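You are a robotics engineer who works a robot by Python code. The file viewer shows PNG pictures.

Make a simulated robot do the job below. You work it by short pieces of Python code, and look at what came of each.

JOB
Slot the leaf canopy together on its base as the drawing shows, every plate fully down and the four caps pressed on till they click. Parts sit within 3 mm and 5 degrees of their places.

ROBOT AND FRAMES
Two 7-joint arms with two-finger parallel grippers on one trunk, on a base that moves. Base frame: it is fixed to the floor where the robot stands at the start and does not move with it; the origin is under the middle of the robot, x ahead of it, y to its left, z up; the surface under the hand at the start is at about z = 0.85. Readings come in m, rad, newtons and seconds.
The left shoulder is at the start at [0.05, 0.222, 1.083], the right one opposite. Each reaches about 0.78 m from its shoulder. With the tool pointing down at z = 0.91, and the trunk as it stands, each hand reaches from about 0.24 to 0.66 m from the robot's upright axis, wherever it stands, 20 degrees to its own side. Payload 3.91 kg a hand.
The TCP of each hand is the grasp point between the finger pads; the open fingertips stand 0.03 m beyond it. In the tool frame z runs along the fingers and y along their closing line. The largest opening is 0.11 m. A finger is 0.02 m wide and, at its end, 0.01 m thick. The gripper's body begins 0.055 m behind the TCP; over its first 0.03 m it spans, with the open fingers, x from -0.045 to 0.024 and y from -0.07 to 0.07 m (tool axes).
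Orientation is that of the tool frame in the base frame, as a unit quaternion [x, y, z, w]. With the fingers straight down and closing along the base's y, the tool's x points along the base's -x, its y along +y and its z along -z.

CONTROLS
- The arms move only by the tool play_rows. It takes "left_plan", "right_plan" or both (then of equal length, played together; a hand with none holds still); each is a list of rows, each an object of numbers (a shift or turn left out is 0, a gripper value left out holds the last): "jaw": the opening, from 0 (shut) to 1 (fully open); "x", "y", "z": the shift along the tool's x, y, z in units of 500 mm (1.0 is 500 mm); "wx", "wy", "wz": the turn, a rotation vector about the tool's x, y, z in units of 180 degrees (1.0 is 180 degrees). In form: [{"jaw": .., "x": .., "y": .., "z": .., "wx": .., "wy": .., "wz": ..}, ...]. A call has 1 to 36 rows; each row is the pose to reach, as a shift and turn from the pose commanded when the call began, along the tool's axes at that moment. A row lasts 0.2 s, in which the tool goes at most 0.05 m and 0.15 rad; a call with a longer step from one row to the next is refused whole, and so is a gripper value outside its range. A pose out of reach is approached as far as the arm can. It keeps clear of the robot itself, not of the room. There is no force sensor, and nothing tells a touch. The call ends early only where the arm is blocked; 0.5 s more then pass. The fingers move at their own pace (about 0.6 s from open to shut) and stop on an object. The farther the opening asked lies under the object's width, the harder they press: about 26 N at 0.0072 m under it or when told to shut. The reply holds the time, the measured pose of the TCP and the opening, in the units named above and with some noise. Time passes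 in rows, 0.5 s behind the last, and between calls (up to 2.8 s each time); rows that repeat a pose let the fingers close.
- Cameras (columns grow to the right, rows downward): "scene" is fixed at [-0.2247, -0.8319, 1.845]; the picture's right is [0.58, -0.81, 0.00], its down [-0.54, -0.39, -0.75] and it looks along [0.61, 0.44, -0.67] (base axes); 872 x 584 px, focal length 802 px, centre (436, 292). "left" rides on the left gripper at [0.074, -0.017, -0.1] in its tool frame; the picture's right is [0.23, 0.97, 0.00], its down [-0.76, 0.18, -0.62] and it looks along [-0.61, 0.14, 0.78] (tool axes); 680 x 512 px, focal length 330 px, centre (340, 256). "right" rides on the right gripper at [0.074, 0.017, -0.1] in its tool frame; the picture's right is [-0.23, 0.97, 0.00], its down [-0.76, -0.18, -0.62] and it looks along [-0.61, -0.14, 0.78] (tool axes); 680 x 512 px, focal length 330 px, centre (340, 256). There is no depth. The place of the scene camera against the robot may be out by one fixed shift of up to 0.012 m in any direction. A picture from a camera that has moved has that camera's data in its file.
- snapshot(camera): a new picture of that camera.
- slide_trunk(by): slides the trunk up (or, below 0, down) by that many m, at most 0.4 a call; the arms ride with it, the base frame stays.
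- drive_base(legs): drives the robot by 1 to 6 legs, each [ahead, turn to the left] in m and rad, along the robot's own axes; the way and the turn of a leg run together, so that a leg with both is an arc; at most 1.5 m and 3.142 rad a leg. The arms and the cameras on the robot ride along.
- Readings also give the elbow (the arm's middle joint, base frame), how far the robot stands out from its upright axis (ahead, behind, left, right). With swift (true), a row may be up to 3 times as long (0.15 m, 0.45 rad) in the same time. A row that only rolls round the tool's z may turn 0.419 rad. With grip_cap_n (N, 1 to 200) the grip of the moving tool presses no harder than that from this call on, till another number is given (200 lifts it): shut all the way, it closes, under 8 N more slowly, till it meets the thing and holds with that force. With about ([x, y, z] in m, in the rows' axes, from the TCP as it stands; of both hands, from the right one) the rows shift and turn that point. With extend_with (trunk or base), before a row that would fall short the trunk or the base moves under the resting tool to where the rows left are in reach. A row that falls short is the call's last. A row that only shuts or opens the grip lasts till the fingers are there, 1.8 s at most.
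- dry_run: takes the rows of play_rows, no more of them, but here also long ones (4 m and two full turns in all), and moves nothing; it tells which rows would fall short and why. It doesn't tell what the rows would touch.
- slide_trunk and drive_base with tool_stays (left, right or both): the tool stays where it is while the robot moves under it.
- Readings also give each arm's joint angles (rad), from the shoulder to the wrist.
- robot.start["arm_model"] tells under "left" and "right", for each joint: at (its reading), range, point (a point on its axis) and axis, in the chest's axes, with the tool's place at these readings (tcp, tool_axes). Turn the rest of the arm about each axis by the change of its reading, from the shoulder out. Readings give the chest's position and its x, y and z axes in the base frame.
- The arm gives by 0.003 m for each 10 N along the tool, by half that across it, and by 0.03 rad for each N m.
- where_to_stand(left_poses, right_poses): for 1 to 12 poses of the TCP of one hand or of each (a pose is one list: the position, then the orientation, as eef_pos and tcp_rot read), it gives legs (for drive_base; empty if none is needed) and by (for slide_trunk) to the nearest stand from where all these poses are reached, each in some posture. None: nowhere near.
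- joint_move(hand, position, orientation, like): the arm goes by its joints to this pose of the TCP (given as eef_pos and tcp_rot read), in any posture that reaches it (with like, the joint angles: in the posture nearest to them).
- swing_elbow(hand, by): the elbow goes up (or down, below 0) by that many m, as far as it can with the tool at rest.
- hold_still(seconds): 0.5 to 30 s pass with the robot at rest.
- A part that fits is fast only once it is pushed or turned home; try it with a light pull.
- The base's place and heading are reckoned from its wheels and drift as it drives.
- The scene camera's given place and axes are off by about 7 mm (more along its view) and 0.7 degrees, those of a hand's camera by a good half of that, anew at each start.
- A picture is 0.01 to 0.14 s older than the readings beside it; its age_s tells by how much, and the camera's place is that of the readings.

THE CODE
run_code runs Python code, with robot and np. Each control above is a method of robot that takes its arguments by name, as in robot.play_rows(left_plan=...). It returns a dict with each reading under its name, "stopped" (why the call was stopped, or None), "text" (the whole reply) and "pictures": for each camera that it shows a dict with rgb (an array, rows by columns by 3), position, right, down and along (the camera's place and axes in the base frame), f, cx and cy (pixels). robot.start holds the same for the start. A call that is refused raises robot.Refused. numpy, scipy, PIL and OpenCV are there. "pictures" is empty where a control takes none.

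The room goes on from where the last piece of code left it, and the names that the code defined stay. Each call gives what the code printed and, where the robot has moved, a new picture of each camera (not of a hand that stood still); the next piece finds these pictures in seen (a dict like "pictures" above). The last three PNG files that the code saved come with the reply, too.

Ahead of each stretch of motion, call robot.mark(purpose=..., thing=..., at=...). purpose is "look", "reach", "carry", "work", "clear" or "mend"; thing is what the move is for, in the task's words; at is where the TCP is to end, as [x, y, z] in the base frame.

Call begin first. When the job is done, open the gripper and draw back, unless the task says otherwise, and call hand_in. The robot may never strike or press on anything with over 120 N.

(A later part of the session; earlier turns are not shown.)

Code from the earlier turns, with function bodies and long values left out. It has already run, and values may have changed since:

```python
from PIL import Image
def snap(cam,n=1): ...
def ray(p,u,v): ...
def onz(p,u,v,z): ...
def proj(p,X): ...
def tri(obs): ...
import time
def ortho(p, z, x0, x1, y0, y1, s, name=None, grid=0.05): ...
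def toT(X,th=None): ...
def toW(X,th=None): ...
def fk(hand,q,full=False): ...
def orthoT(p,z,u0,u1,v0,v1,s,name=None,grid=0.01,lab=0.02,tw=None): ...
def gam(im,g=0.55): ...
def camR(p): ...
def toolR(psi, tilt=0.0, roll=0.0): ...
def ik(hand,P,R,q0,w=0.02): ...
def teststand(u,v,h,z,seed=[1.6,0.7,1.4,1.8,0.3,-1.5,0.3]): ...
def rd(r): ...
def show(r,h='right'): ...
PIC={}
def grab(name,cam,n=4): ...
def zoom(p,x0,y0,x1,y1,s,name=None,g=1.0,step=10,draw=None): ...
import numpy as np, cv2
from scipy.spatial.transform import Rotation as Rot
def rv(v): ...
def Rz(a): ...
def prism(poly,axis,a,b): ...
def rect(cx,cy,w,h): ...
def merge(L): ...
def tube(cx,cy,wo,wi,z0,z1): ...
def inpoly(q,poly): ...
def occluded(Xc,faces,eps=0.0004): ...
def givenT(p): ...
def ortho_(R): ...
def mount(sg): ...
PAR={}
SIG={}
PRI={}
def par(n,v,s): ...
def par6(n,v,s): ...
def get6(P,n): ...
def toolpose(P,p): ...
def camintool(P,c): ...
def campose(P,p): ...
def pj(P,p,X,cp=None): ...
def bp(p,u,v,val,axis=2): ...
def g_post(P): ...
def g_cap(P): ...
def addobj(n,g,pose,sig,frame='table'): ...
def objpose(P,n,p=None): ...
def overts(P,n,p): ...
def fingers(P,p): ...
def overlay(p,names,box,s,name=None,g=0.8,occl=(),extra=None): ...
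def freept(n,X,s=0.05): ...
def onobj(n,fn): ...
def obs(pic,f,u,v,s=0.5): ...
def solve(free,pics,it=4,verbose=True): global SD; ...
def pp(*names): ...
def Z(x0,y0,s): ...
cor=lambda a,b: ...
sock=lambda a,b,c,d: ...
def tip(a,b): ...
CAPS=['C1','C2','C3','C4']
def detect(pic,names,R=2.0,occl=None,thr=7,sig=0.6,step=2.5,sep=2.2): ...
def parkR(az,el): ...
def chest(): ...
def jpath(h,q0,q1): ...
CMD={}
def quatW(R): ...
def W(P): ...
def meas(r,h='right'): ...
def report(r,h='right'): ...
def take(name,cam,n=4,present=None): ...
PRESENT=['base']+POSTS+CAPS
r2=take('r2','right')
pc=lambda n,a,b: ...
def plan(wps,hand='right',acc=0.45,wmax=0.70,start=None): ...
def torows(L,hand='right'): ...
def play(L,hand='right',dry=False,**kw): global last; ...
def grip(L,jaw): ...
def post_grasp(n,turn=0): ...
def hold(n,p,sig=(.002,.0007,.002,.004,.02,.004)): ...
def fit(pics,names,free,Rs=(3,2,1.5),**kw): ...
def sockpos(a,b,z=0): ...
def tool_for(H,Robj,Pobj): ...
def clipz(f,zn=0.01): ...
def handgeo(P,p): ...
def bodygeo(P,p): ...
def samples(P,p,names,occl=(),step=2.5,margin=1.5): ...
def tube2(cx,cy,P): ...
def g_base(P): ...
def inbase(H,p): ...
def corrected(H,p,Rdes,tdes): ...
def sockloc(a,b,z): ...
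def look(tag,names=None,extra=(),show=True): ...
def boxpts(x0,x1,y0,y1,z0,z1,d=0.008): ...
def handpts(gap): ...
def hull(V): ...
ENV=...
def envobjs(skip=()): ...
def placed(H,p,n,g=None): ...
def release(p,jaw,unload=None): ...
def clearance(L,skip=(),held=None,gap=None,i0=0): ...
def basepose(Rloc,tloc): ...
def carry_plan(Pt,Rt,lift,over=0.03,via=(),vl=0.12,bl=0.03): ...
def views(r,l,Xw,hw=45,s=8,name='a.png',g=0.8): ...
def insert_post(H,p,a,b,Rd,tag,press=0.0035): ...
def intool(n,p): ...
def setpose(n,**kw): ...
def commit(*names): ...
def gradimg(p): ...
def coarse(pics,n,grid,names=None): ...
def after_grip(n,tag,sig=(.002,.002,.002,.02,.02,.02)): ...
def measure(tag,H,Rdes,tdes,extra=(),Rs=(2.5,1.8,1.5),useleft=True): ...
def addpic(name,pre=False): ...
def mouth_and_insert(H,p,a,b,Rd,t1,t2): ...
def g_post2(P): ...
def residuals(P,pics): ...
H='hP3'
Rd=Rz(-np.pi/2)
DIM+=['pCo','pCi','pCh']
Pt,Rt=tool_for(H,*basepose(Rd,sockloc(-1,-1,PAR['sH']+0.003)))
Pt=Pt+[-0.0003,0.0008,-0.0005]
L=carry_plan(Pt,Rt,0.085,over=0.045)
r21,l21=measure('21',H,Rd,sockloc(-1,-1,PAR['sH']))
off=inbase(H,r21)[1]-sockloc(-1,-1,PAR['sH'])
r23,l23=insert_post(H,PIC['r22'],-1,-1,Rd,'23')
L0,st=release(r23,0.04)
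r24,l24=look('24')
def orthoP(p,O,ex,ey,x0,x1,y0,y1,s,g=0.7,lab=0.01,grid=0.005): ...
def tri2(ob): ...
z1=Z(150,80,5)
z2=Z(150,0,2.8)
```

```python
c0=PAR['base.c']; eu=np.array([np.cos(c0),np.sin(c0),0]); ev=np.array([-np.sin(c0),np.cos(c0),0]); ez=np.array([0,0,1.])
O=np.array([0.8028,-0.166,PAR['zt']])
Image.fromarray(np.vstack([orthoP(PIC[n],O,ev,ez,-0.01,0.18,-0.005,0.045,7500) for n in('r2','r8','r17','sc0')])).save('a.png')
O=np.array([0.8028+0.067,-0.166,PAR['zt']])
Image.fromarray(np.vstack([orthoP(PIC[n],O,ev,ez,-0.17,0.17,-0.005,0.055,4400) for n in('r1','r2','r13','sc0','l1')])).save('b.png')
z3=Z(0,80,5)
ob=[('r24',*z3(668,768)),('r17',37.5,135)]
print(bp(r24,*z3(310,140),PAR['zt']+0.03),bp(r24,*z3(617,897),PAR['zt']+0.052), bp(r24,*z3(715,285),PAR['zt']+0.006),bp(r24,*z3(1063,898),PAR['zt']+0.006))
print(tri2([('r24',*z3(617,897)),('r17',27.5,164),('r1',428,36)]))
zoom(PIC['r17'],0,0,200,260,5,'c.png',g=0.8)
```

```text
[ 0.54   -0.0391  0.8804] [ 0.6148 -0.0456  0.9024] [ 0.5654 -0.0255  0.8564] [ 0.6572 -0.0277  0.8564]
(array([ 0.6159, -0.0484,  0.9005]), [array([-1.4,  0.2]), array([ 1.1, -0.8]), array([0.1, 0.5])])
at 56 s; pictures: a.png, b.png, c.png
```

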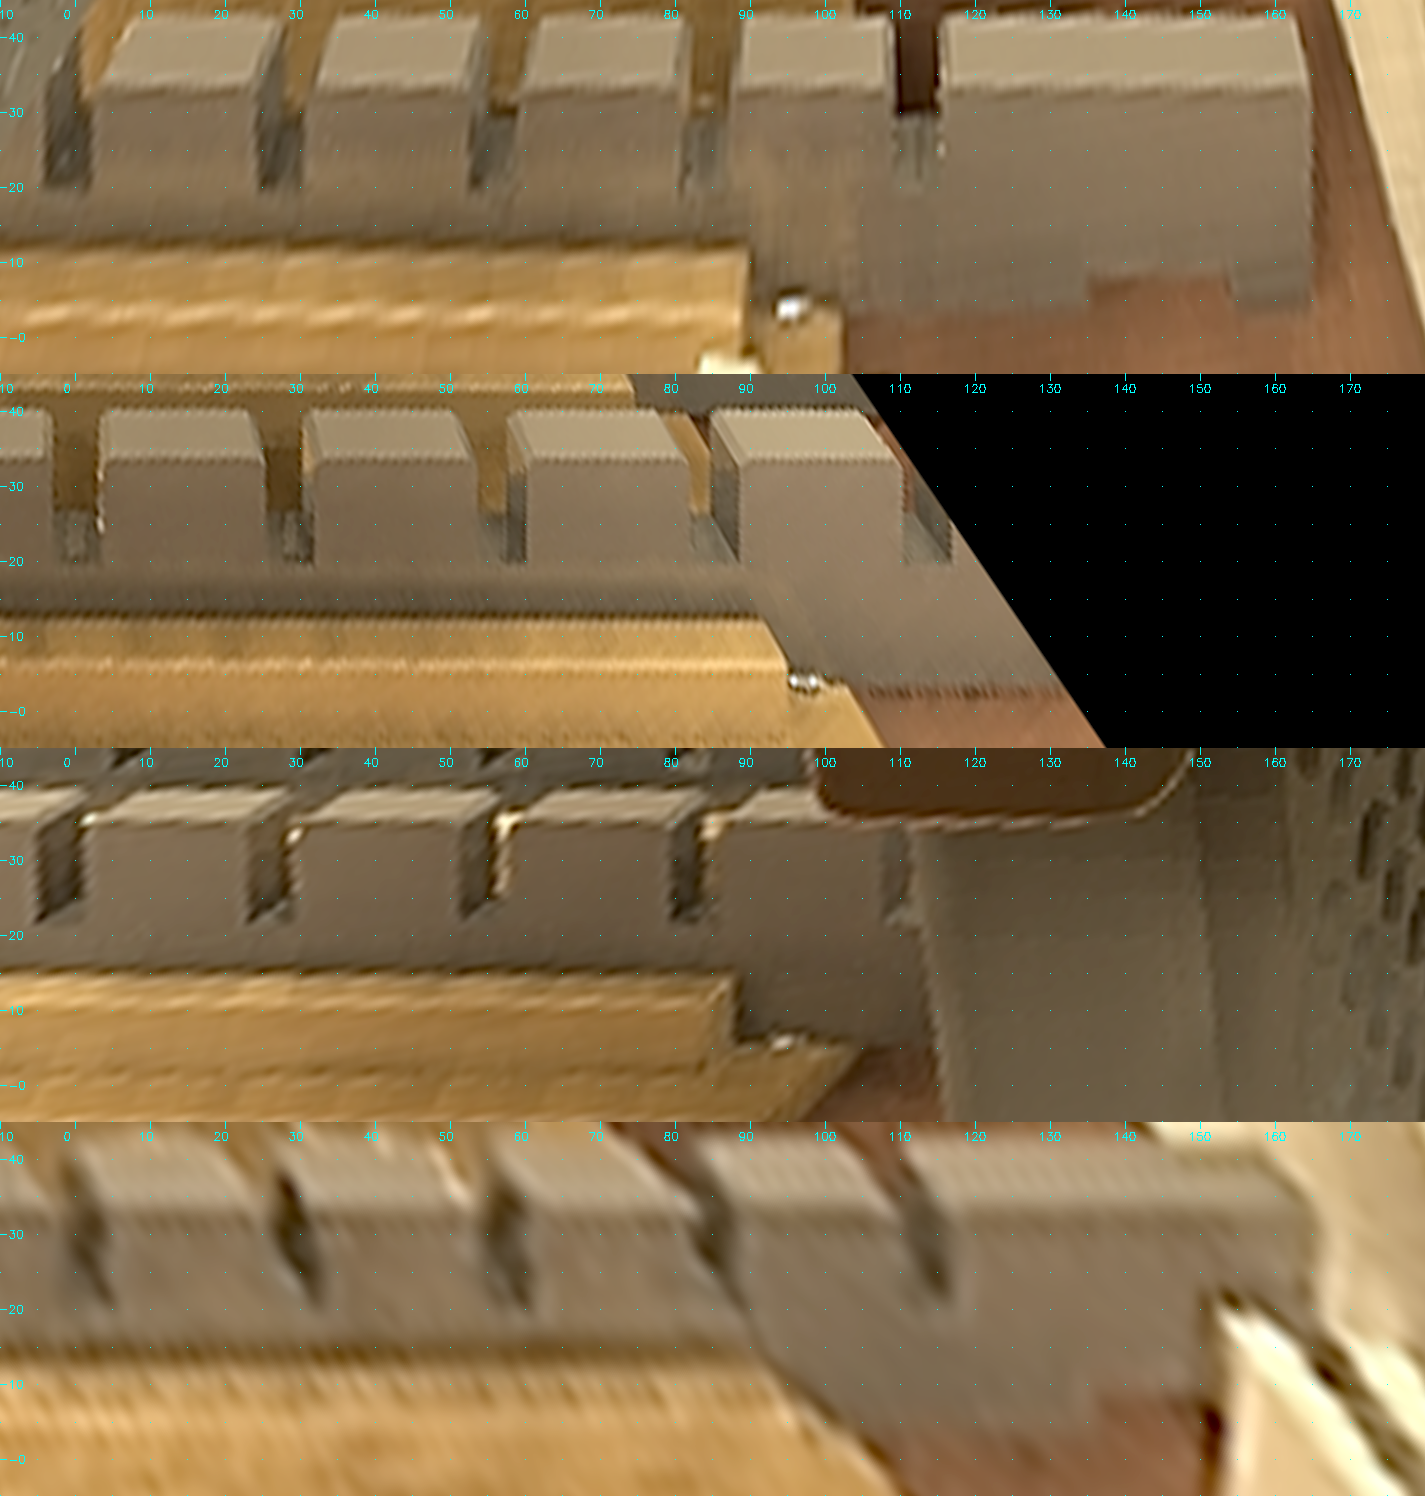

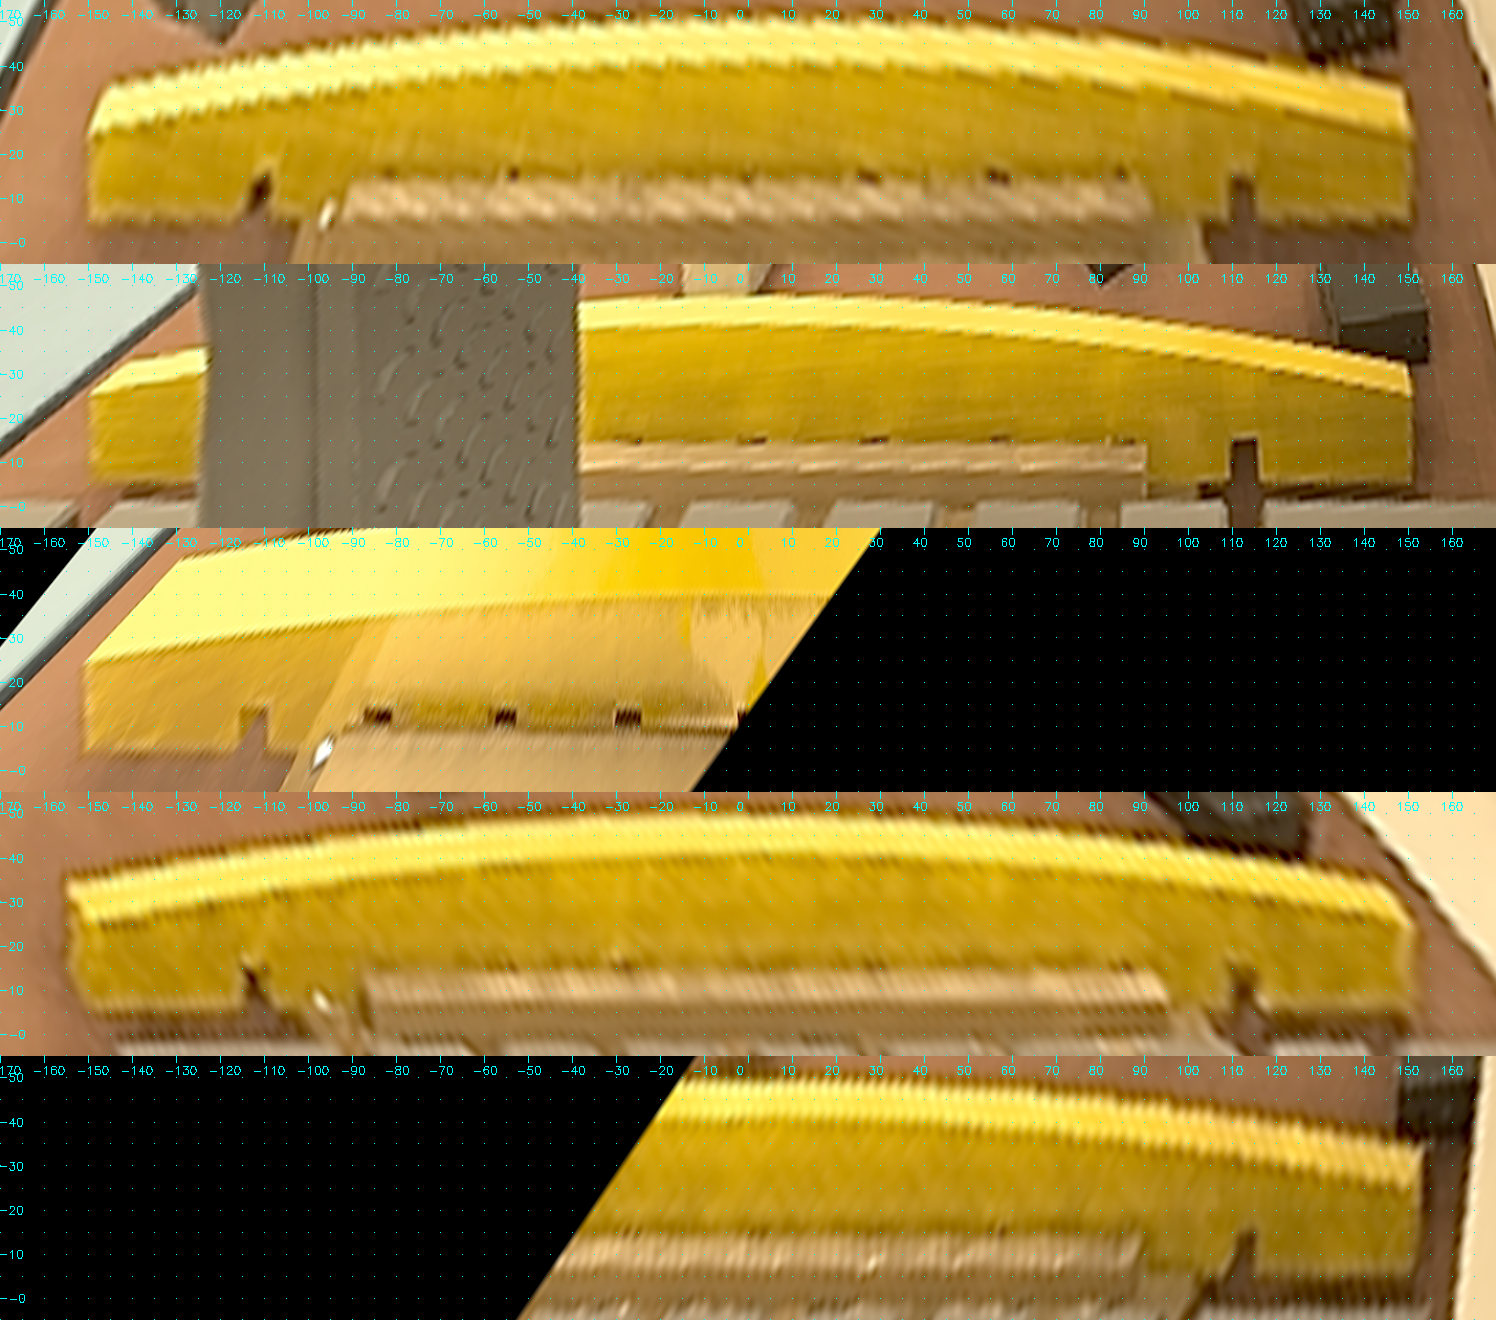

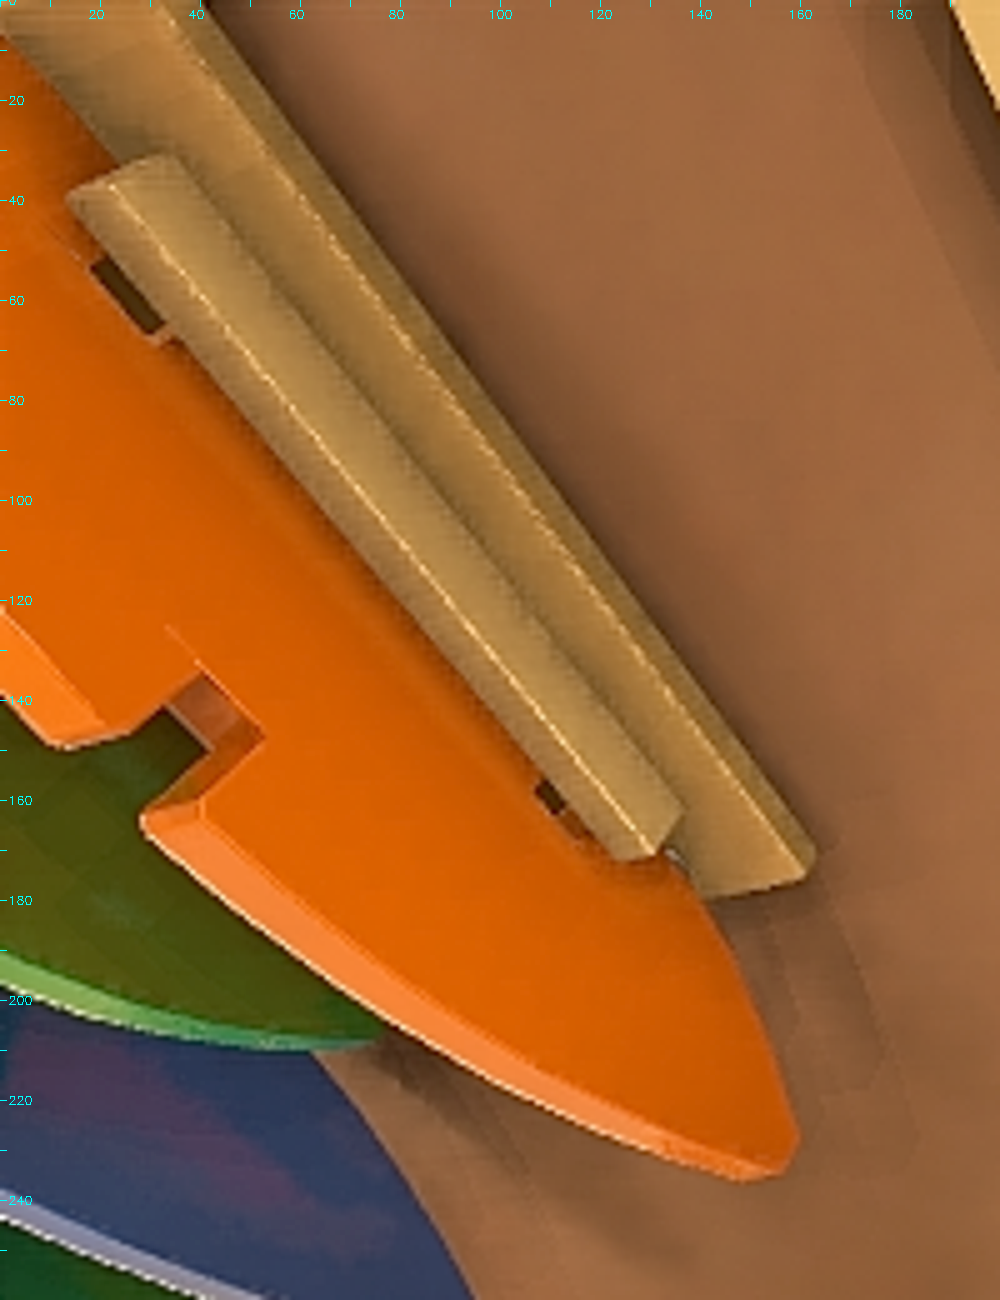

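```python
O=np.array([0.612,-0.0425,PAR['zt']])
Image.fromarray(np.vstack([orthoP(PIC[n],O,eu,ez,-0.085,0.085,-0.005,0.058,7000) for n in('r24','r17','l8')])).save('a.png')
O=np.array([0.614,-0.0425-0.006-8*0.032,PAR['zt']])
O2=np.array([0.614,-0.0425-0.006,PAR['zt']])
Image.fromarray(np.vstack([orthoP(PIC['sc1'],O,eu,ez,-0.1,0.1,-0.005,0.058,7000),orthoP(PIC['sc1'],O2,eu,ez,-0.1,0.1,-0.005,0.058,7000),orthoP(PIC['r8'],O+ev*0.006,eu,ez,-0.1,0.1,-0.005,0.058,7000)])).save('b.png')
O=np.array([0.613,-0.17,PAR['zt']+0.05])
Image.fromarray(np.vstack([orthoP(PIC[n],O,-ev,eu,-0.15,0.15,-0.035,0.035,5000) for n in('r0','r1','sc1')])).save('c.png')
```

```text
at 56 s; pictures: a.png, b.png, c.png
```

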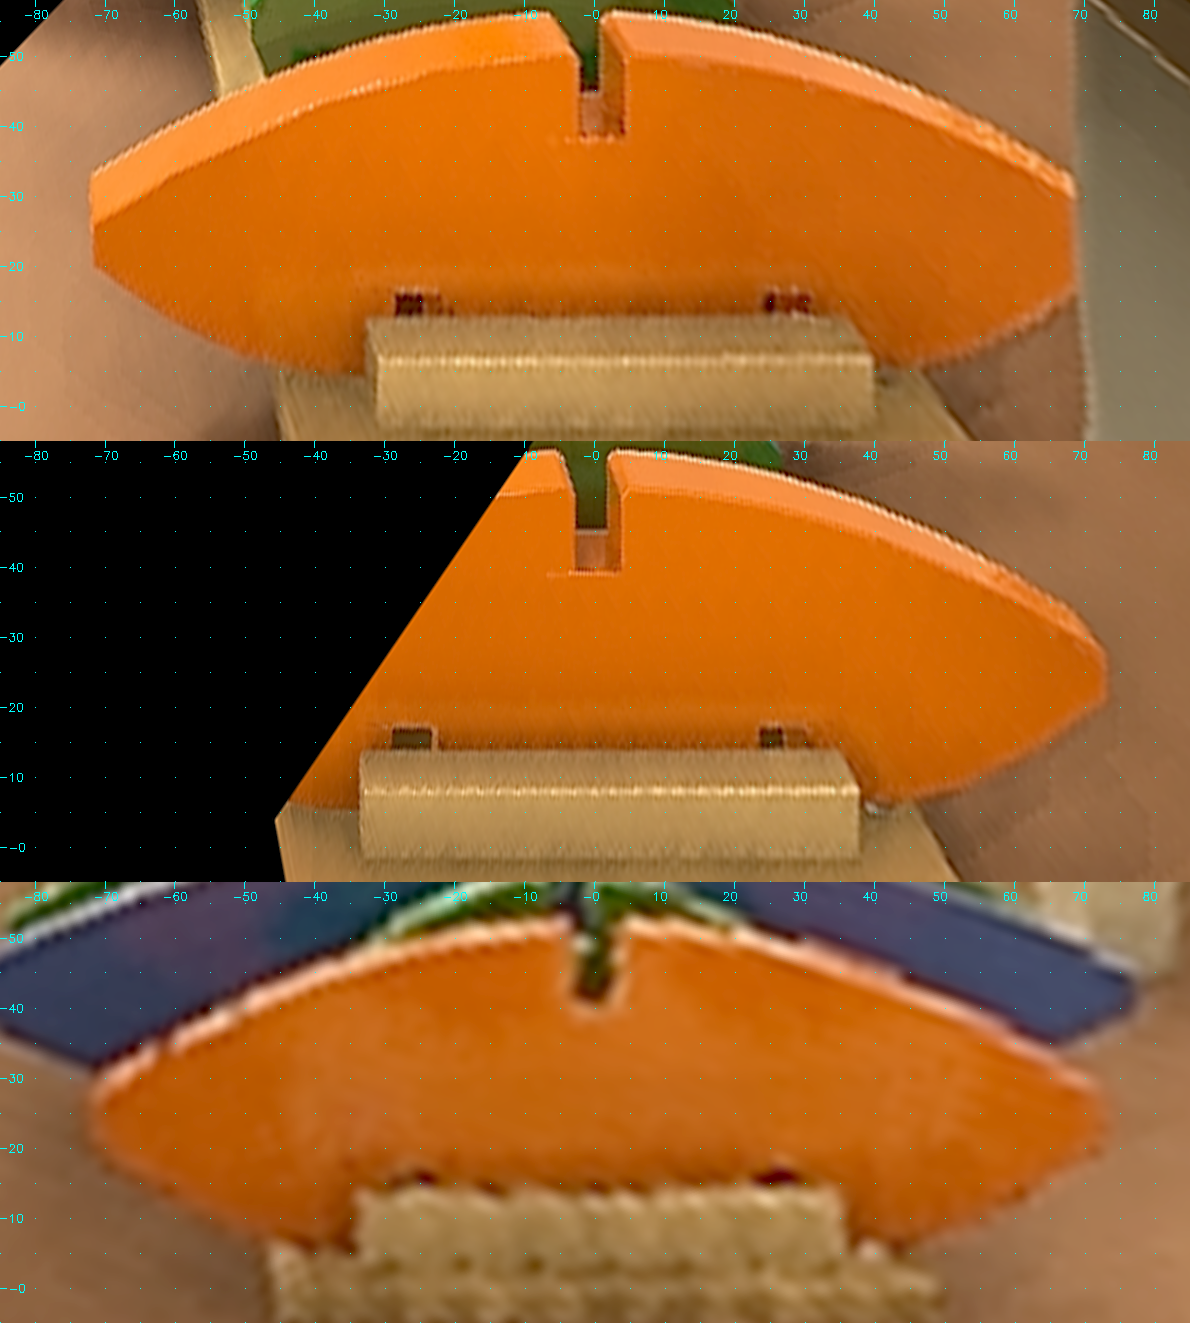

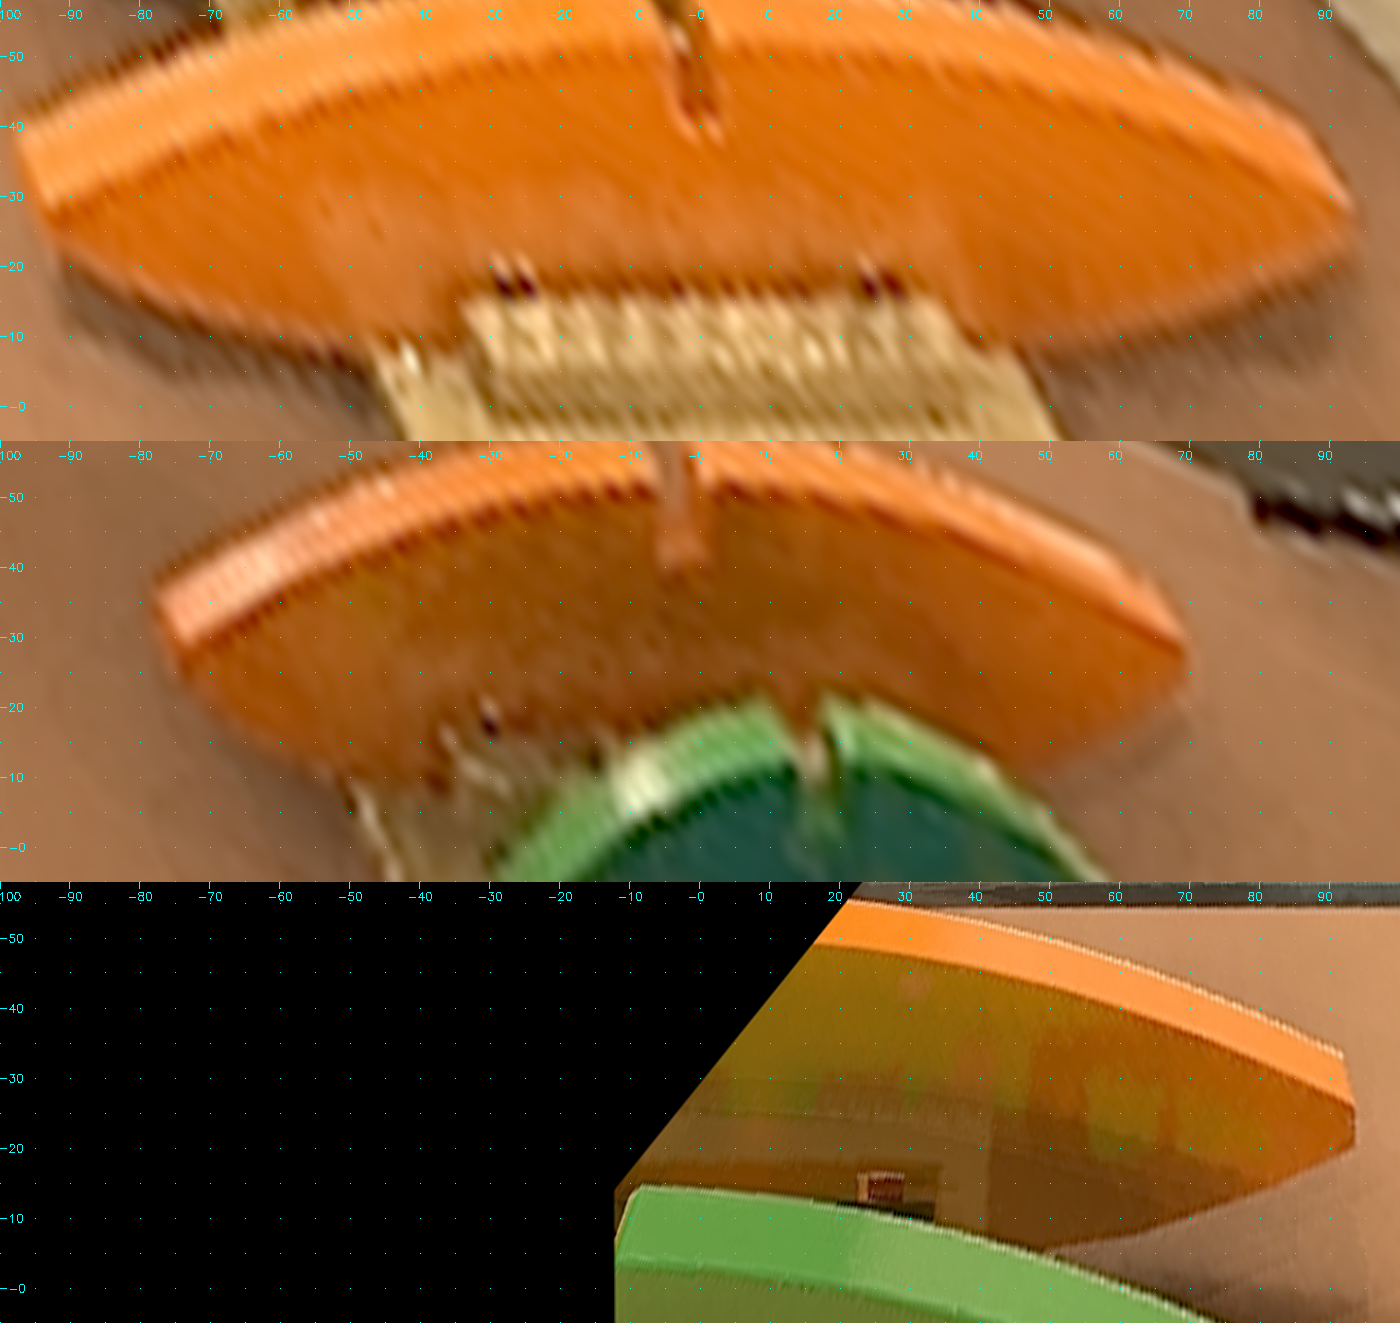

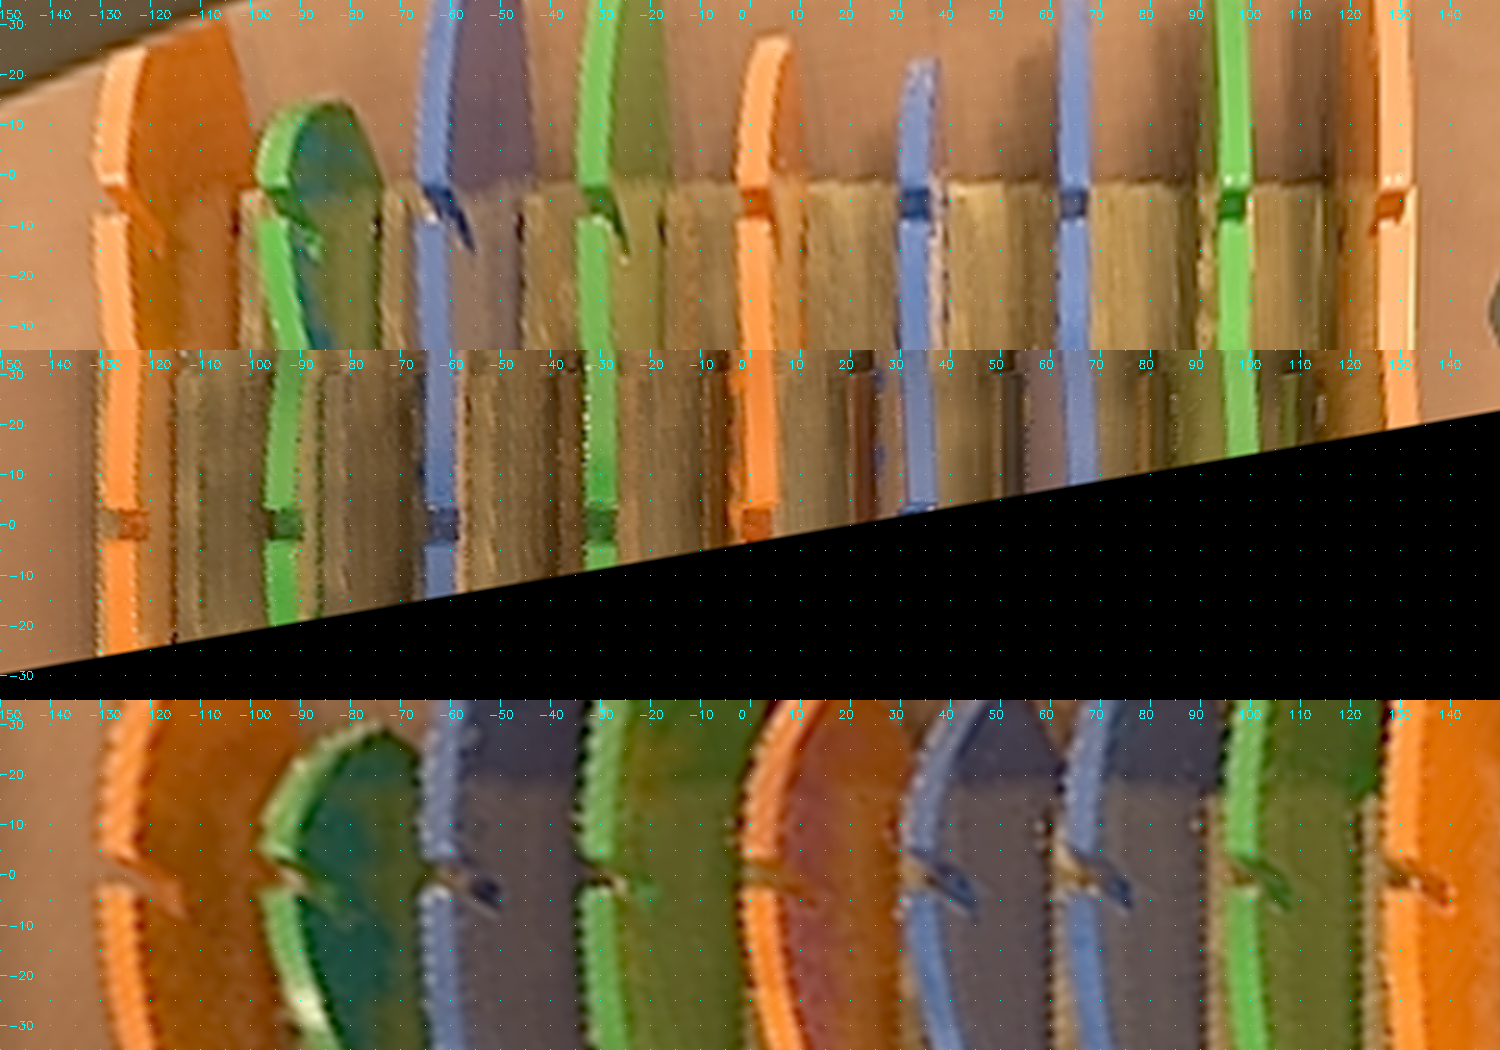

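```python
for n,v,s in[('th',0.006,0.0003),('nW',0.0064,0.0003),('nC',0.0011,0.0002),('pitch',0.028,0.0001),('BL',0.328,0.002),('BH',0.030,0.001),('BD',0.013,0.001),('BnW',0.0188,0.001),('BnD',0.005,0.001),
  ('SL',0.300,0.002),('SH',0.036,0.001),('SE',0.020,0.001),('SD',0.011,0.001),('rH',0.046,0.001),('rT',0.022,0.001),('rB',0.016,0.001),('rF',0.034,0.003),('rD',0.0125,0.001),('rE',0.0115,0.001),('rk',0.0042,0.0005)]: par(n,v,s)
def notch(x,w,c,z0,d):  # walks +x; d>0 goes up from z0
    s=np.sign(d); return [(x-w/2-c,z0),(x-w/2,z0+s*c),(x-w/2,z0+d),(x+w/2,z0+d),(x+w/2,z0+s*c),(x+w/2+c,z0)]
def g_beam(P):
    L=P['BL']/2; bot=[(-L,0)]+sum([notch(s*P['sV'],P['BnW'],P['nC'],0,P['BnD']) for s in(-1,1)],[])+[(L,0)]
    top=[(-L,P['BH'])]+sum([notch(k*P['pitch'],P['nW'],P['nC'],P['BH'],-P['BD']) for k in range(-4,5)],[])+[(L,P['BH'])]
    return prism(bot+top[::-1],1,-P['th']/2,P['th']/2)
def g_spine(P):
    L=P['SL']/2; bot=[(-L,0)]+sum([notch(k*P['pitch'],P['nW'],P['nC'],0,P['SD']) for k in range(-4,5)],[])+[(L,0)]
    top=[(L*s,P['SH']-(P['SH']-P['SE'])*s*s) for s in np.linspace(1,-1,21)]
    return prism(bot+top,1,-P['th']/2,P['th']/2)
def mk_rib(ln):
    def g(P):
        L=ln/2000; F=P['rF']; w=P['nW']/2;c=P['nC']
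        side=[(F+(L-F)*s,P['rB']*s*s) for s in np.linspace(0,1,7)]
        ztop=lambda x:P['rH']-(P['rH']-P['rT'])*(x/L)**2
        top=[(x,ztop(x)) for x in np.linspace(L,w+c,11)]
        half=notch(P['sU'],P['nW'],c,0,P['rD'])+side+top+[(w,ztop(w+c)-c),(w,P['rH']-P['rE'])]
        return prism(half+[(-a,b) for a,b in half[::-1]],1,-P['th']/2,P['th']/2)
    return g
RIBLEN=dict(o144=144,g84=84,b184=184,g170a=170,o112=112,b104=104,b144=144,g170b=170,o186=186); RIBS=list(RIBLEN)
for n,v,s in[('krU',0.092,.002),('krV',0.292,.003),('krL',0.07,.002),('krH',0.013,.001),('krG',0.0075,.001),('krW',0.005,.001),('kpU',0.102,.003),('kpV',0.205,.003),('kpL',0.18,.002),('kpP',0.034,.001)]: par(n,v,s)
def g_rackR(P):
    L=[prism(rect(0,0,P['krU'],P['krV']),2,0,P['rk'])]
    for k in range(-4,5):
        for s in(-1,1): L.append(prism(rect(0,k*0.032+s*(P['krG']+P['krW'])/2,P['krL'],P['krW']),2,P['rk'],P['krH']))
    return merge(L)
def g_rackP(P):
    L=[prism(rect(0,0,P['kpU'],P['kpV']),2,0,P['rk'])]
    for k in(-1,0,1):
        for s in(-1,1): L.append(prism(rect(k*P['kpP']+s*(P['krG']+P['krW'])/2,0,P['krW'],P['kpL']),2,P['rk'],P['krH']))
    return merge(L)
cR=np.array([0.6133,-0.1725,0]); cP=np.array([0.8395,-0.1657,0])
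addobj('rackR',g_rackR,[*cR,0,0,c0],[.003,.003,1e-5,1e-5,1e-5,.005]); addobj('rackP',g_rackP,[*cP,0,0,c0],[.003,.003,1e-5,1e-5,1e-5,.005])
PL=[.003,.002,.0008,.03,.003,.006]
for i,n in enumerate(RIBS): addobj(n,mk_rib(RIBLEN[n]),[*(cR+ev*(4-i)*0.032+[0,0,0.0042]),0,0,c0],PL)
PL2=[.002,.003,.0008,.03,.003,.006]
for n,k,g in(('B1',-1,g_beam),('B2',0,g_beam),('Sp',1,g_spine)): addobj(n,g,[*(cP+eu*k*0.034+[0,0,0.0042]),0,0,c0+np.pi/2],PL2)
PLATES=['B1','B2','Sp']; NEW=RIBS+PLATES+['rackR','rackP']; PRESENT+=NEW
for n in PIC: PIC[n]['present']=list(PIC[n].get('present',[]))+NEW
PV=['r0','r1','l1','r2','r3','r8','r13','r14','r15','r18','r19','r24','l8','sc1']
DIM2=['th','nW','nC','pitch','BL','BH','BD','BnW','BnD','SL','SH','SE','SD','rH','rT','rB','rF','rD','rE','rk','krU','krV','krL','krH','krG','krW','kpU','kpV','kpL','kpP']
t0=time.time()
for R in(3,2,1.5):
    for n in PV: detect(n,NEW,R=R,step=4,sig=0.6 if n[0]!='s' else 1.0)
    print(time.time()-t0)
    solve(NEW+DIM2+['pic_'+n for n in PV]+['odo'],PV,it=1)
print(time.time()-t0)
pp(*NEW); pp(*DIM2)
overlay(r24,r24['present'],(0,80,260,350),5,'a.png'); overlay(PIC['r8'],PIC['r8']['present'],(0,0,680,330),2.3,'b.png'); overlay(r2,r2['present'],(0,170,450,340),3.5,'c.png')
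```

```text
8.310269832611084
n 13671 median|r| 0.235 rms 1.026
20.500219345092773
n 14111 median|r| 0.214 rms 0.46
35.4806227684021
n 14017 median|r| 0.211 rms 0.423
42.09206819534302

 o144 mm [612.39 -44.4    5.21] deg [-0.25 -0.24  0.49] sd [0.06 0.1  0.16] [0.15 0.07 0.06] 
 g84 mm [612.58 -76.7    5.1 ] deg [-0.58 -0.07  0.3 ] sd [0.1  0.32 0.17] [0.45 0.13 0.17] 
 b184 mm [ 612.87 -108.27    5.15] deg [ 0.17 -0.02  0.42] sd [0.08 0.11 0.15] [0.14 0.07 0.06] 
 g170a mm [ 613.18 -140.33    5.03] deg [ 0.06 -0.05  0.41] sd [0.08 0.11 0.17] [0.15 0.11 0.07] 
 o112 mm [ 613.34 -172.47    4.98] deg [ 0.   -0.07  0.45] sd [0.08 0.22 0.22] [0.36 0.16 0.12] 
 b104 mm [ 613.5  -204.5     5.05] deg [-0.07 -0.05  0.45] sd [0.13 0.24 0.27] [0.33 0.16 0.18] 
 b144 mm [ 613.87 -236.43    5.18] deg [ 0.35 -0.09  0.52] sd [0.11 0.11 0.2 ] [0.15 0.14 0.08] 
 g170b mm [ 614.09 -268.58    4.98] deg [ 0.16 -0.12  0.49] sd [0.1  0.14 0.19] [0.18 0.11 0.07] 
 o186 mm [ 614.22 -300.78    4.93] deg [-0.11 -0.08  0.51] sd [0.15 0.13 0.2 ] [0.17 0.12 0.07] 
 B1 mm [ 804.9  -165.99    4.82] deg [-0.56 -0.06 90.44] sd [0.13 0.05 0.17] [0.26 0.04 0.03] 
 B2 mm [ 838.91 -165.72    4.76] deg [-0.45  0.01 90.38] sd [0.15 0.06 0.18] [0.28 0.04 0.04] 
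 Sp mm [ 872.76 -165.54    5.08] deg [-0.35 -0.05 90.47] sd [0.09 0.15 0.25] [0.13 0.06 0.03] 
 rackR mm [ 614.2  -172.63    0.  ] deg [0.  0.  0.5] sd [0.11 0.04 0.  ] [0.   0.   0.04] 
 rackP mm [ 838.58 -165.76    0.  ] deg [0.   0.   0.42] sd [0.03 0.06 0.  ] [0.   0.   0.02] 
th 6.04 (0.01); nW 6.43 (0.05); nC 1.21 (0.05); pitch 28.04 (0.02); BL 328.66 (0.18); BH 30.48 (0.17); BD 14.06 (0.10); BnW 18.75 (0.75); BnD 5.12 (0.23); SL 300.61 (0.37); SH 36.55 (0.28); SE 20.33 (0.24); SD 10.05 (0.26); rH 46.45 (0.15); rT 22.36 (0.15); rB 16.38 (0.16); rF 32.35 (0.75); rD 12.14 (0.18); rE 11.96 (0.10); rk 4.96 (0.06); krU 90.17 (0.20); krV 295.11 (0.10); krL 67.60 (0.30); krH 14.49 (0.06); krG 7.14 (0.06); krW 4.60 (0.02); kpU 100.11 (0.05); kpV 203.79 (0.14); kpL 180.31 (0.25); kpP 33.99 (0.02);
at 56 s; pictures: a.png, b.png, c.png
```

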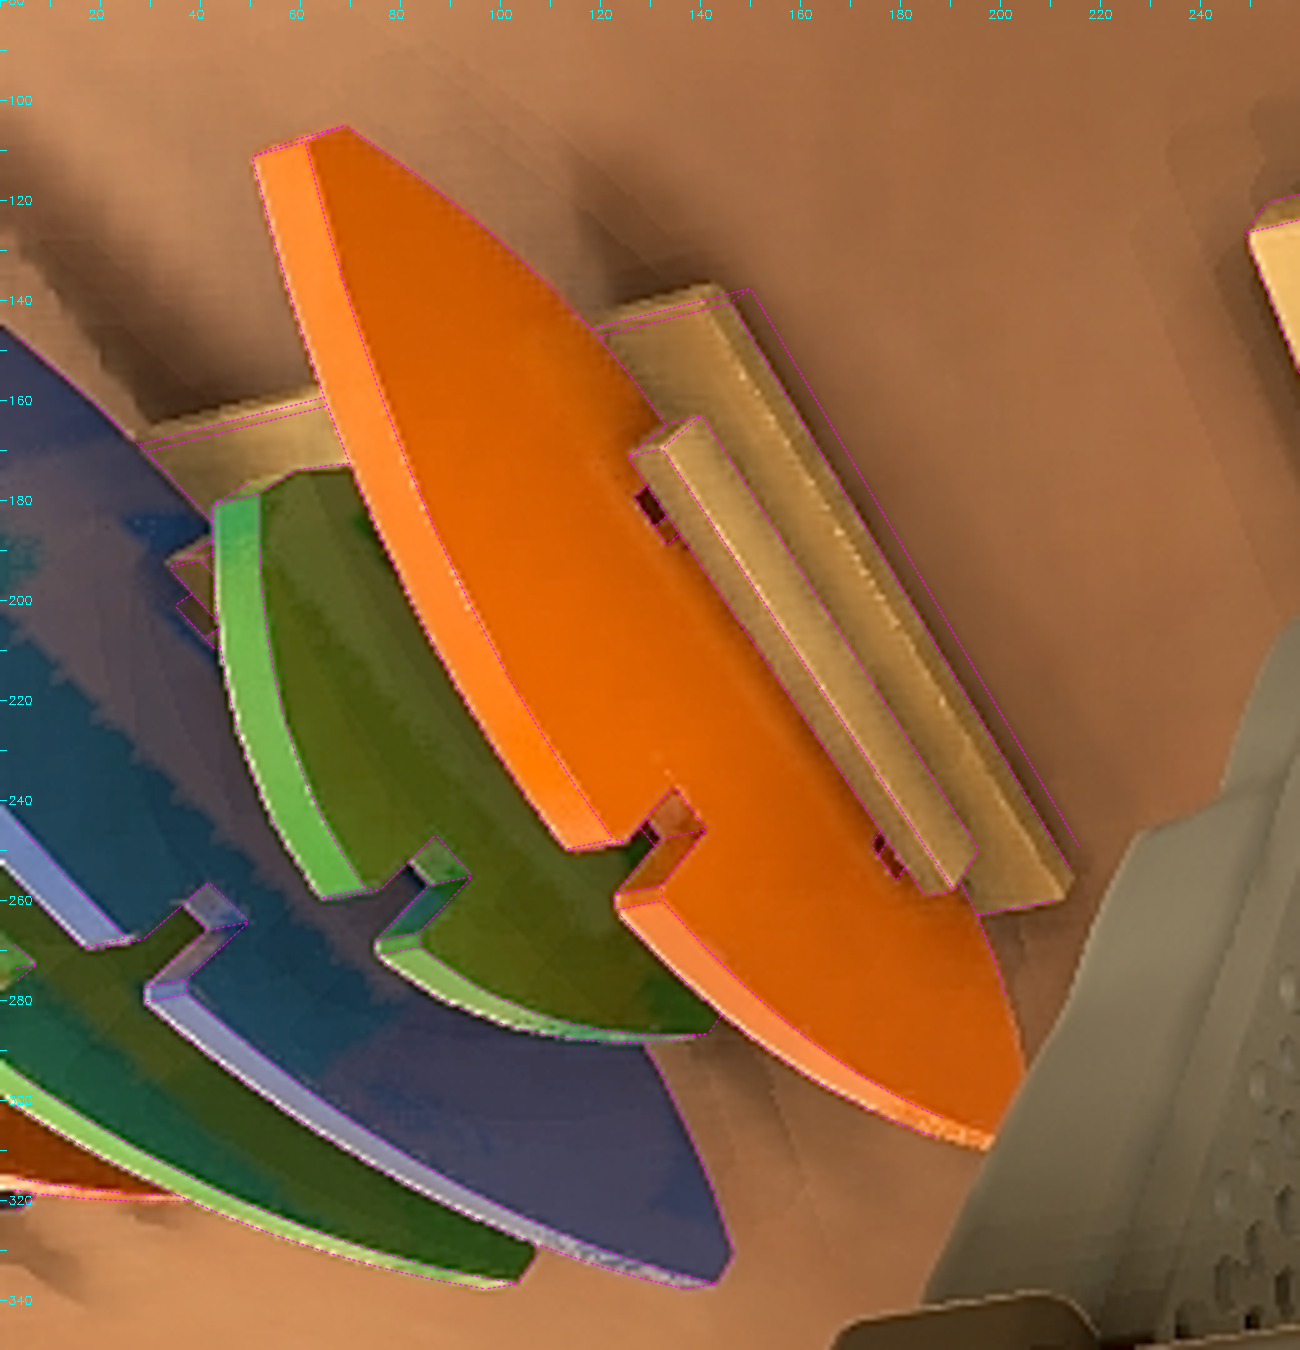

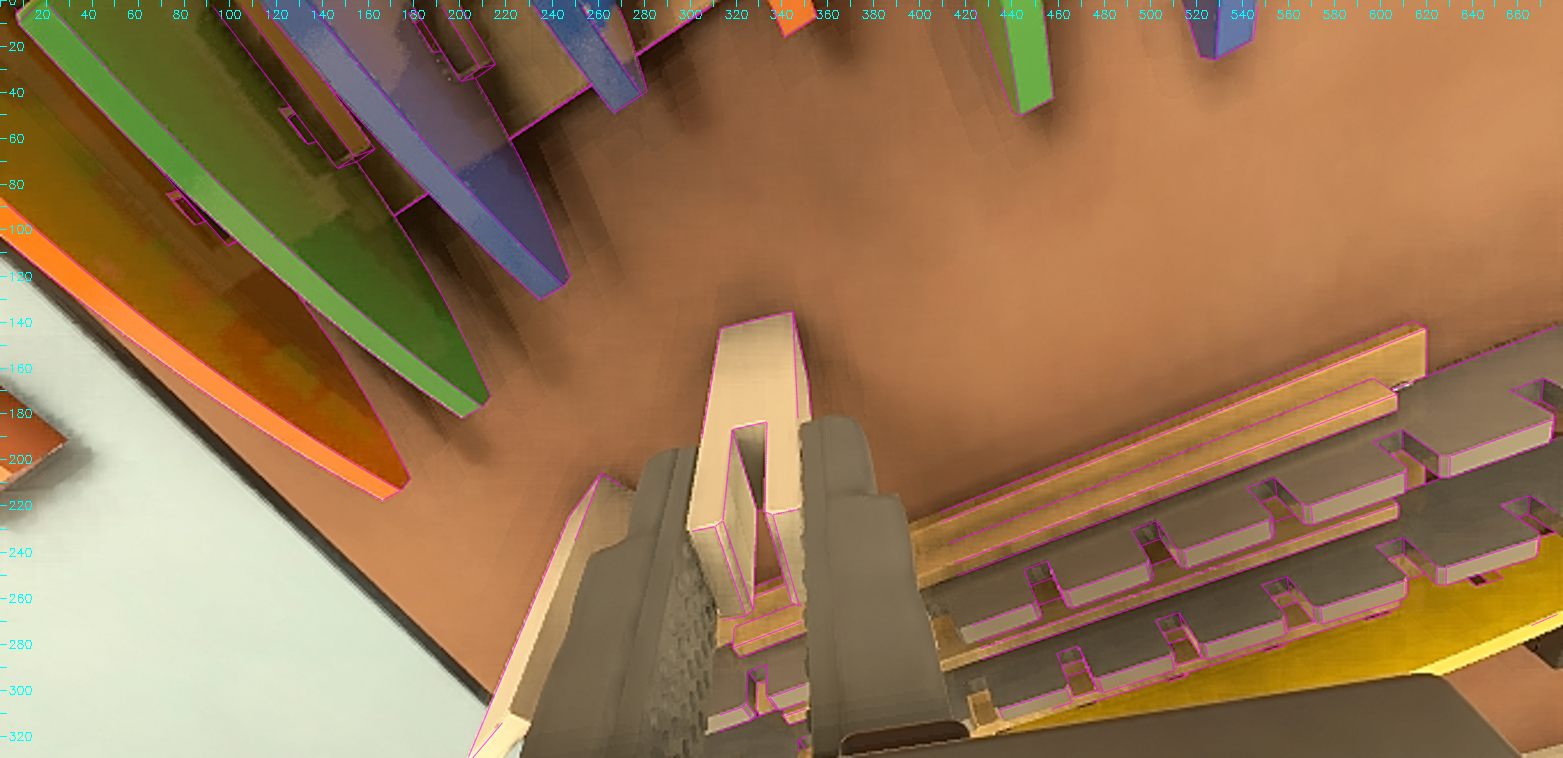

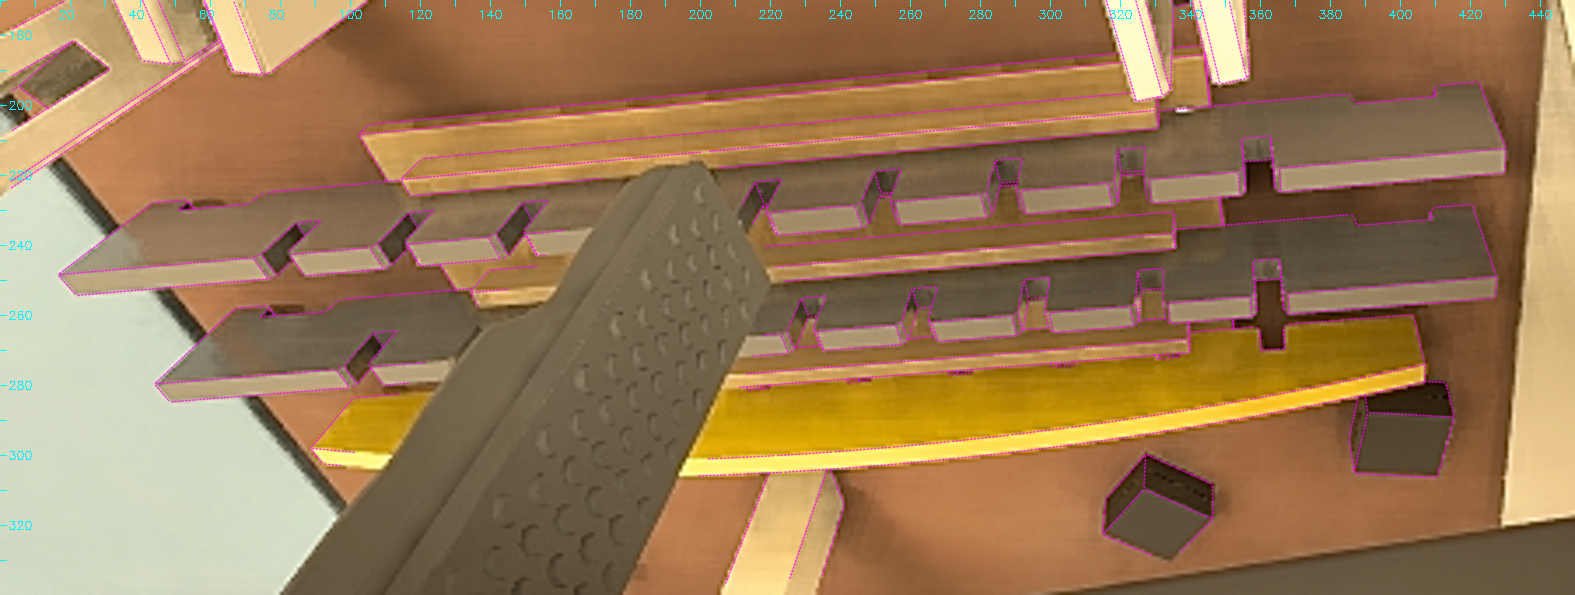

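```python
PAR['krV']=0.2905;PAR['krU']=0.0925; PAR['rackR.x']=0.6133
commit(*NEW)
for n in DIM+DIM2: PRI[n]=PAR[n]
ENV.pop('ribs');ENV.pop('plates')
def plate_grasp(n,depth,top):
    R,t=objpose(PAR,n); return t+R@[0,0,top]+[0,0,0.03-depth],toolR(np.degrees(PAR[n+'.c']))
Pg,Rg=plate_grasp('B1',0.0175,PAR['BH'])
P0=CMD['right'][1]
L=plan([dict(P=P0+[0,0,0.06],v=0.15,b=0.025),dict(P=Pg+[0,0,0.07],R=Rg,jaw=0.018,b=0.035),dict(P=Pg,v=0.07)])
res=clearance(L,i0=1); r=play(L,dry=True); print([None if j is None else j for _,_,j in L],[round(P[2],3) for P,_,_ in L])
```

```text
clear: fing-rackP 3@19, fing-B2 5@19, fing-B1 6@19, fing-RF 9@1, fing-table 17@19, fing-RB 20@5
19 rows; dry: every row is in reach
[None, None, 0.018, 0.018, 0.018, 0.018, 0.018, 0.018, 0.018, 0.018, 0.018, 0.018, 0.018, 0.018, 0.018, 0.018, 0.018, 0.018, 0.018] [np.float64(0.964), np.float64(0.991), np.float64(1.008), np.float64(1.005), np.float64(1.001), np.float64(0.997), np.float64(0.994), np.float64(0.99), np.float64(0.986), np.float64(0.982), np.float64(0.978), np.float64(0.975), np.float64(0.97), np.float64(0.959), np.float64(0.947), np.float64(0.934), np.float64(0.92), np.float64(0.906), np.float64(0.898)]
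at 56 s; pictures: scene
```

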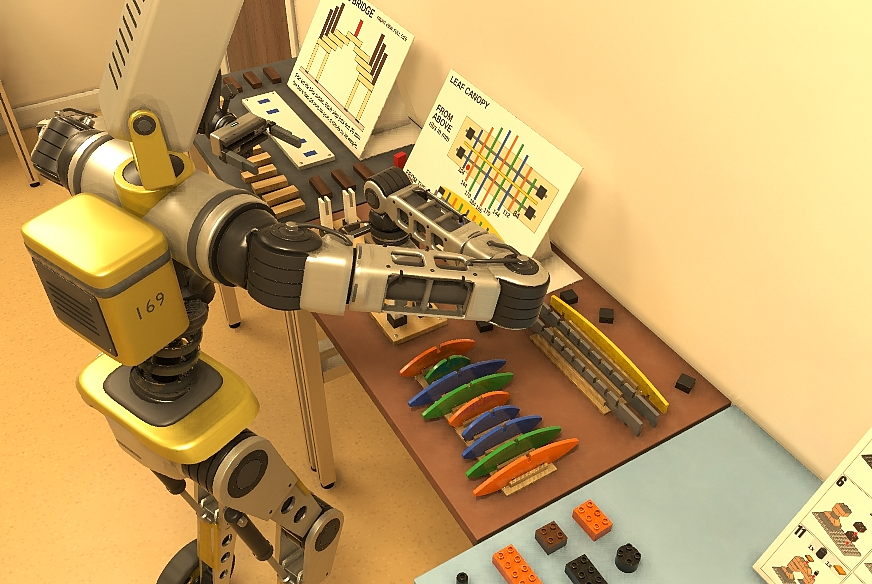

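```python
def setjaw(L,i,gap): return [(P,R,gap if k>=i else None) for k,(P,R,j) in enumerate(L)]
Pg,Rg=plate_grasp('B1',0.0165,PAR['BH'])
L=setjaw(plan([dict(P=P0+[0,0,0.06],v=0.15,b=0.025),dict(P=Pg+[0,0,0.07],R=Rg,b=0.035),dict(P=Pg,v=0.07)]),6,0.018)
robot.mark(purpose='reach',thing='grey beam',at=W(Pg))
play(L)
def locate(tag,n,names):
    r=take('r'+tag,'right'); g=np.arange(-0.0024,0.00241,0.0004); names=[x for x in names if x in PRESENT]
    coarse(['r'+tag],'pic_r'+tag,dict(x=g,y=g),names=names)
    fit(['r'+tag],names,['pic_r'+tag],Rs=(2.5,1.8),step=3)
    fit(['r'+tag],names,['pic_r'+tag,n],Rs=(1.5,),step=3)
    R,t=intool(n,r); print('in hand',(t*1e3).round(2),np.degrees(Rot.from_matrix(R).as_rotvec()).round(2),'true-cmd',((toolpose(PAR,r)[1]-r['cmd'][1])*1e3).round(2)); pp(n,'pic_r'+tag)
    return r,R,t
for n in PLATES+RIBS:
    for k,s in zip('xyz',(.0004,.0004,.0002)): SIG[n+'.'+k]=s
r25,R,t=locate('25','B1',PLATES+['rackP']+RIBS+CAPS)
overlay(r25,PRESENT,(0,0,680,340),2.3,'a.png')
```

```text
19 rows t 60.3 stop None right cmd [ 804.6 -166.   899.2] err mm [-0.9 -0.3  1.2] rot mrad [ 0.6 -2.8 -4.6] gap 0.0175 q [1.117, 1.306, -1.382, 1.487, 1.471, -1.309, -0.981] elb [ 0.56 -0.3   1.17] chest z 1.2051
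r25 cam-derived minus cmd [-1.7 -0.8  1.5] rot [-0.5 -2.6 -5.3]
coarse pic_r25 {'x': np.float64(0.4), 'y': np.float64(-0.8)}
n 1362 median|r| 0.291 rms 0.646
{'r25': {'B1': 133, 'B2': 195, 'Sp': 224, 'rackP': 664, 'b184': 38, 'g170a': 77, 'C3': 31}}
n 1353 median|r| 0.26 rms 0.587
{'r25': {'B1': 133, 'B2': 193, 'Sp': 224, 'rackP': 657, 'b184': 38, 'g170a': 77, 'C3': 31}}
in hand [  1.33  -0.87 -44.81] [ 0.08 -0.08  0.19] true-cmd [-0.91 -1.26  0.96]

 B1 mm [ 804.68 -165.92    4.95] deg [-0.08 -0.11 90.4 ] sd [0.16 0.1  0.12] [0.31 0.14 0.07] 
 pic_r25 mm [ 0.4  -0.73 -0.39] deg [ 0.06 -0.01  0.08] sd [0.02 0.03 0.03] [0.03 0.02 0.02]
at 60 s; pictures: scene, right, a.png
```

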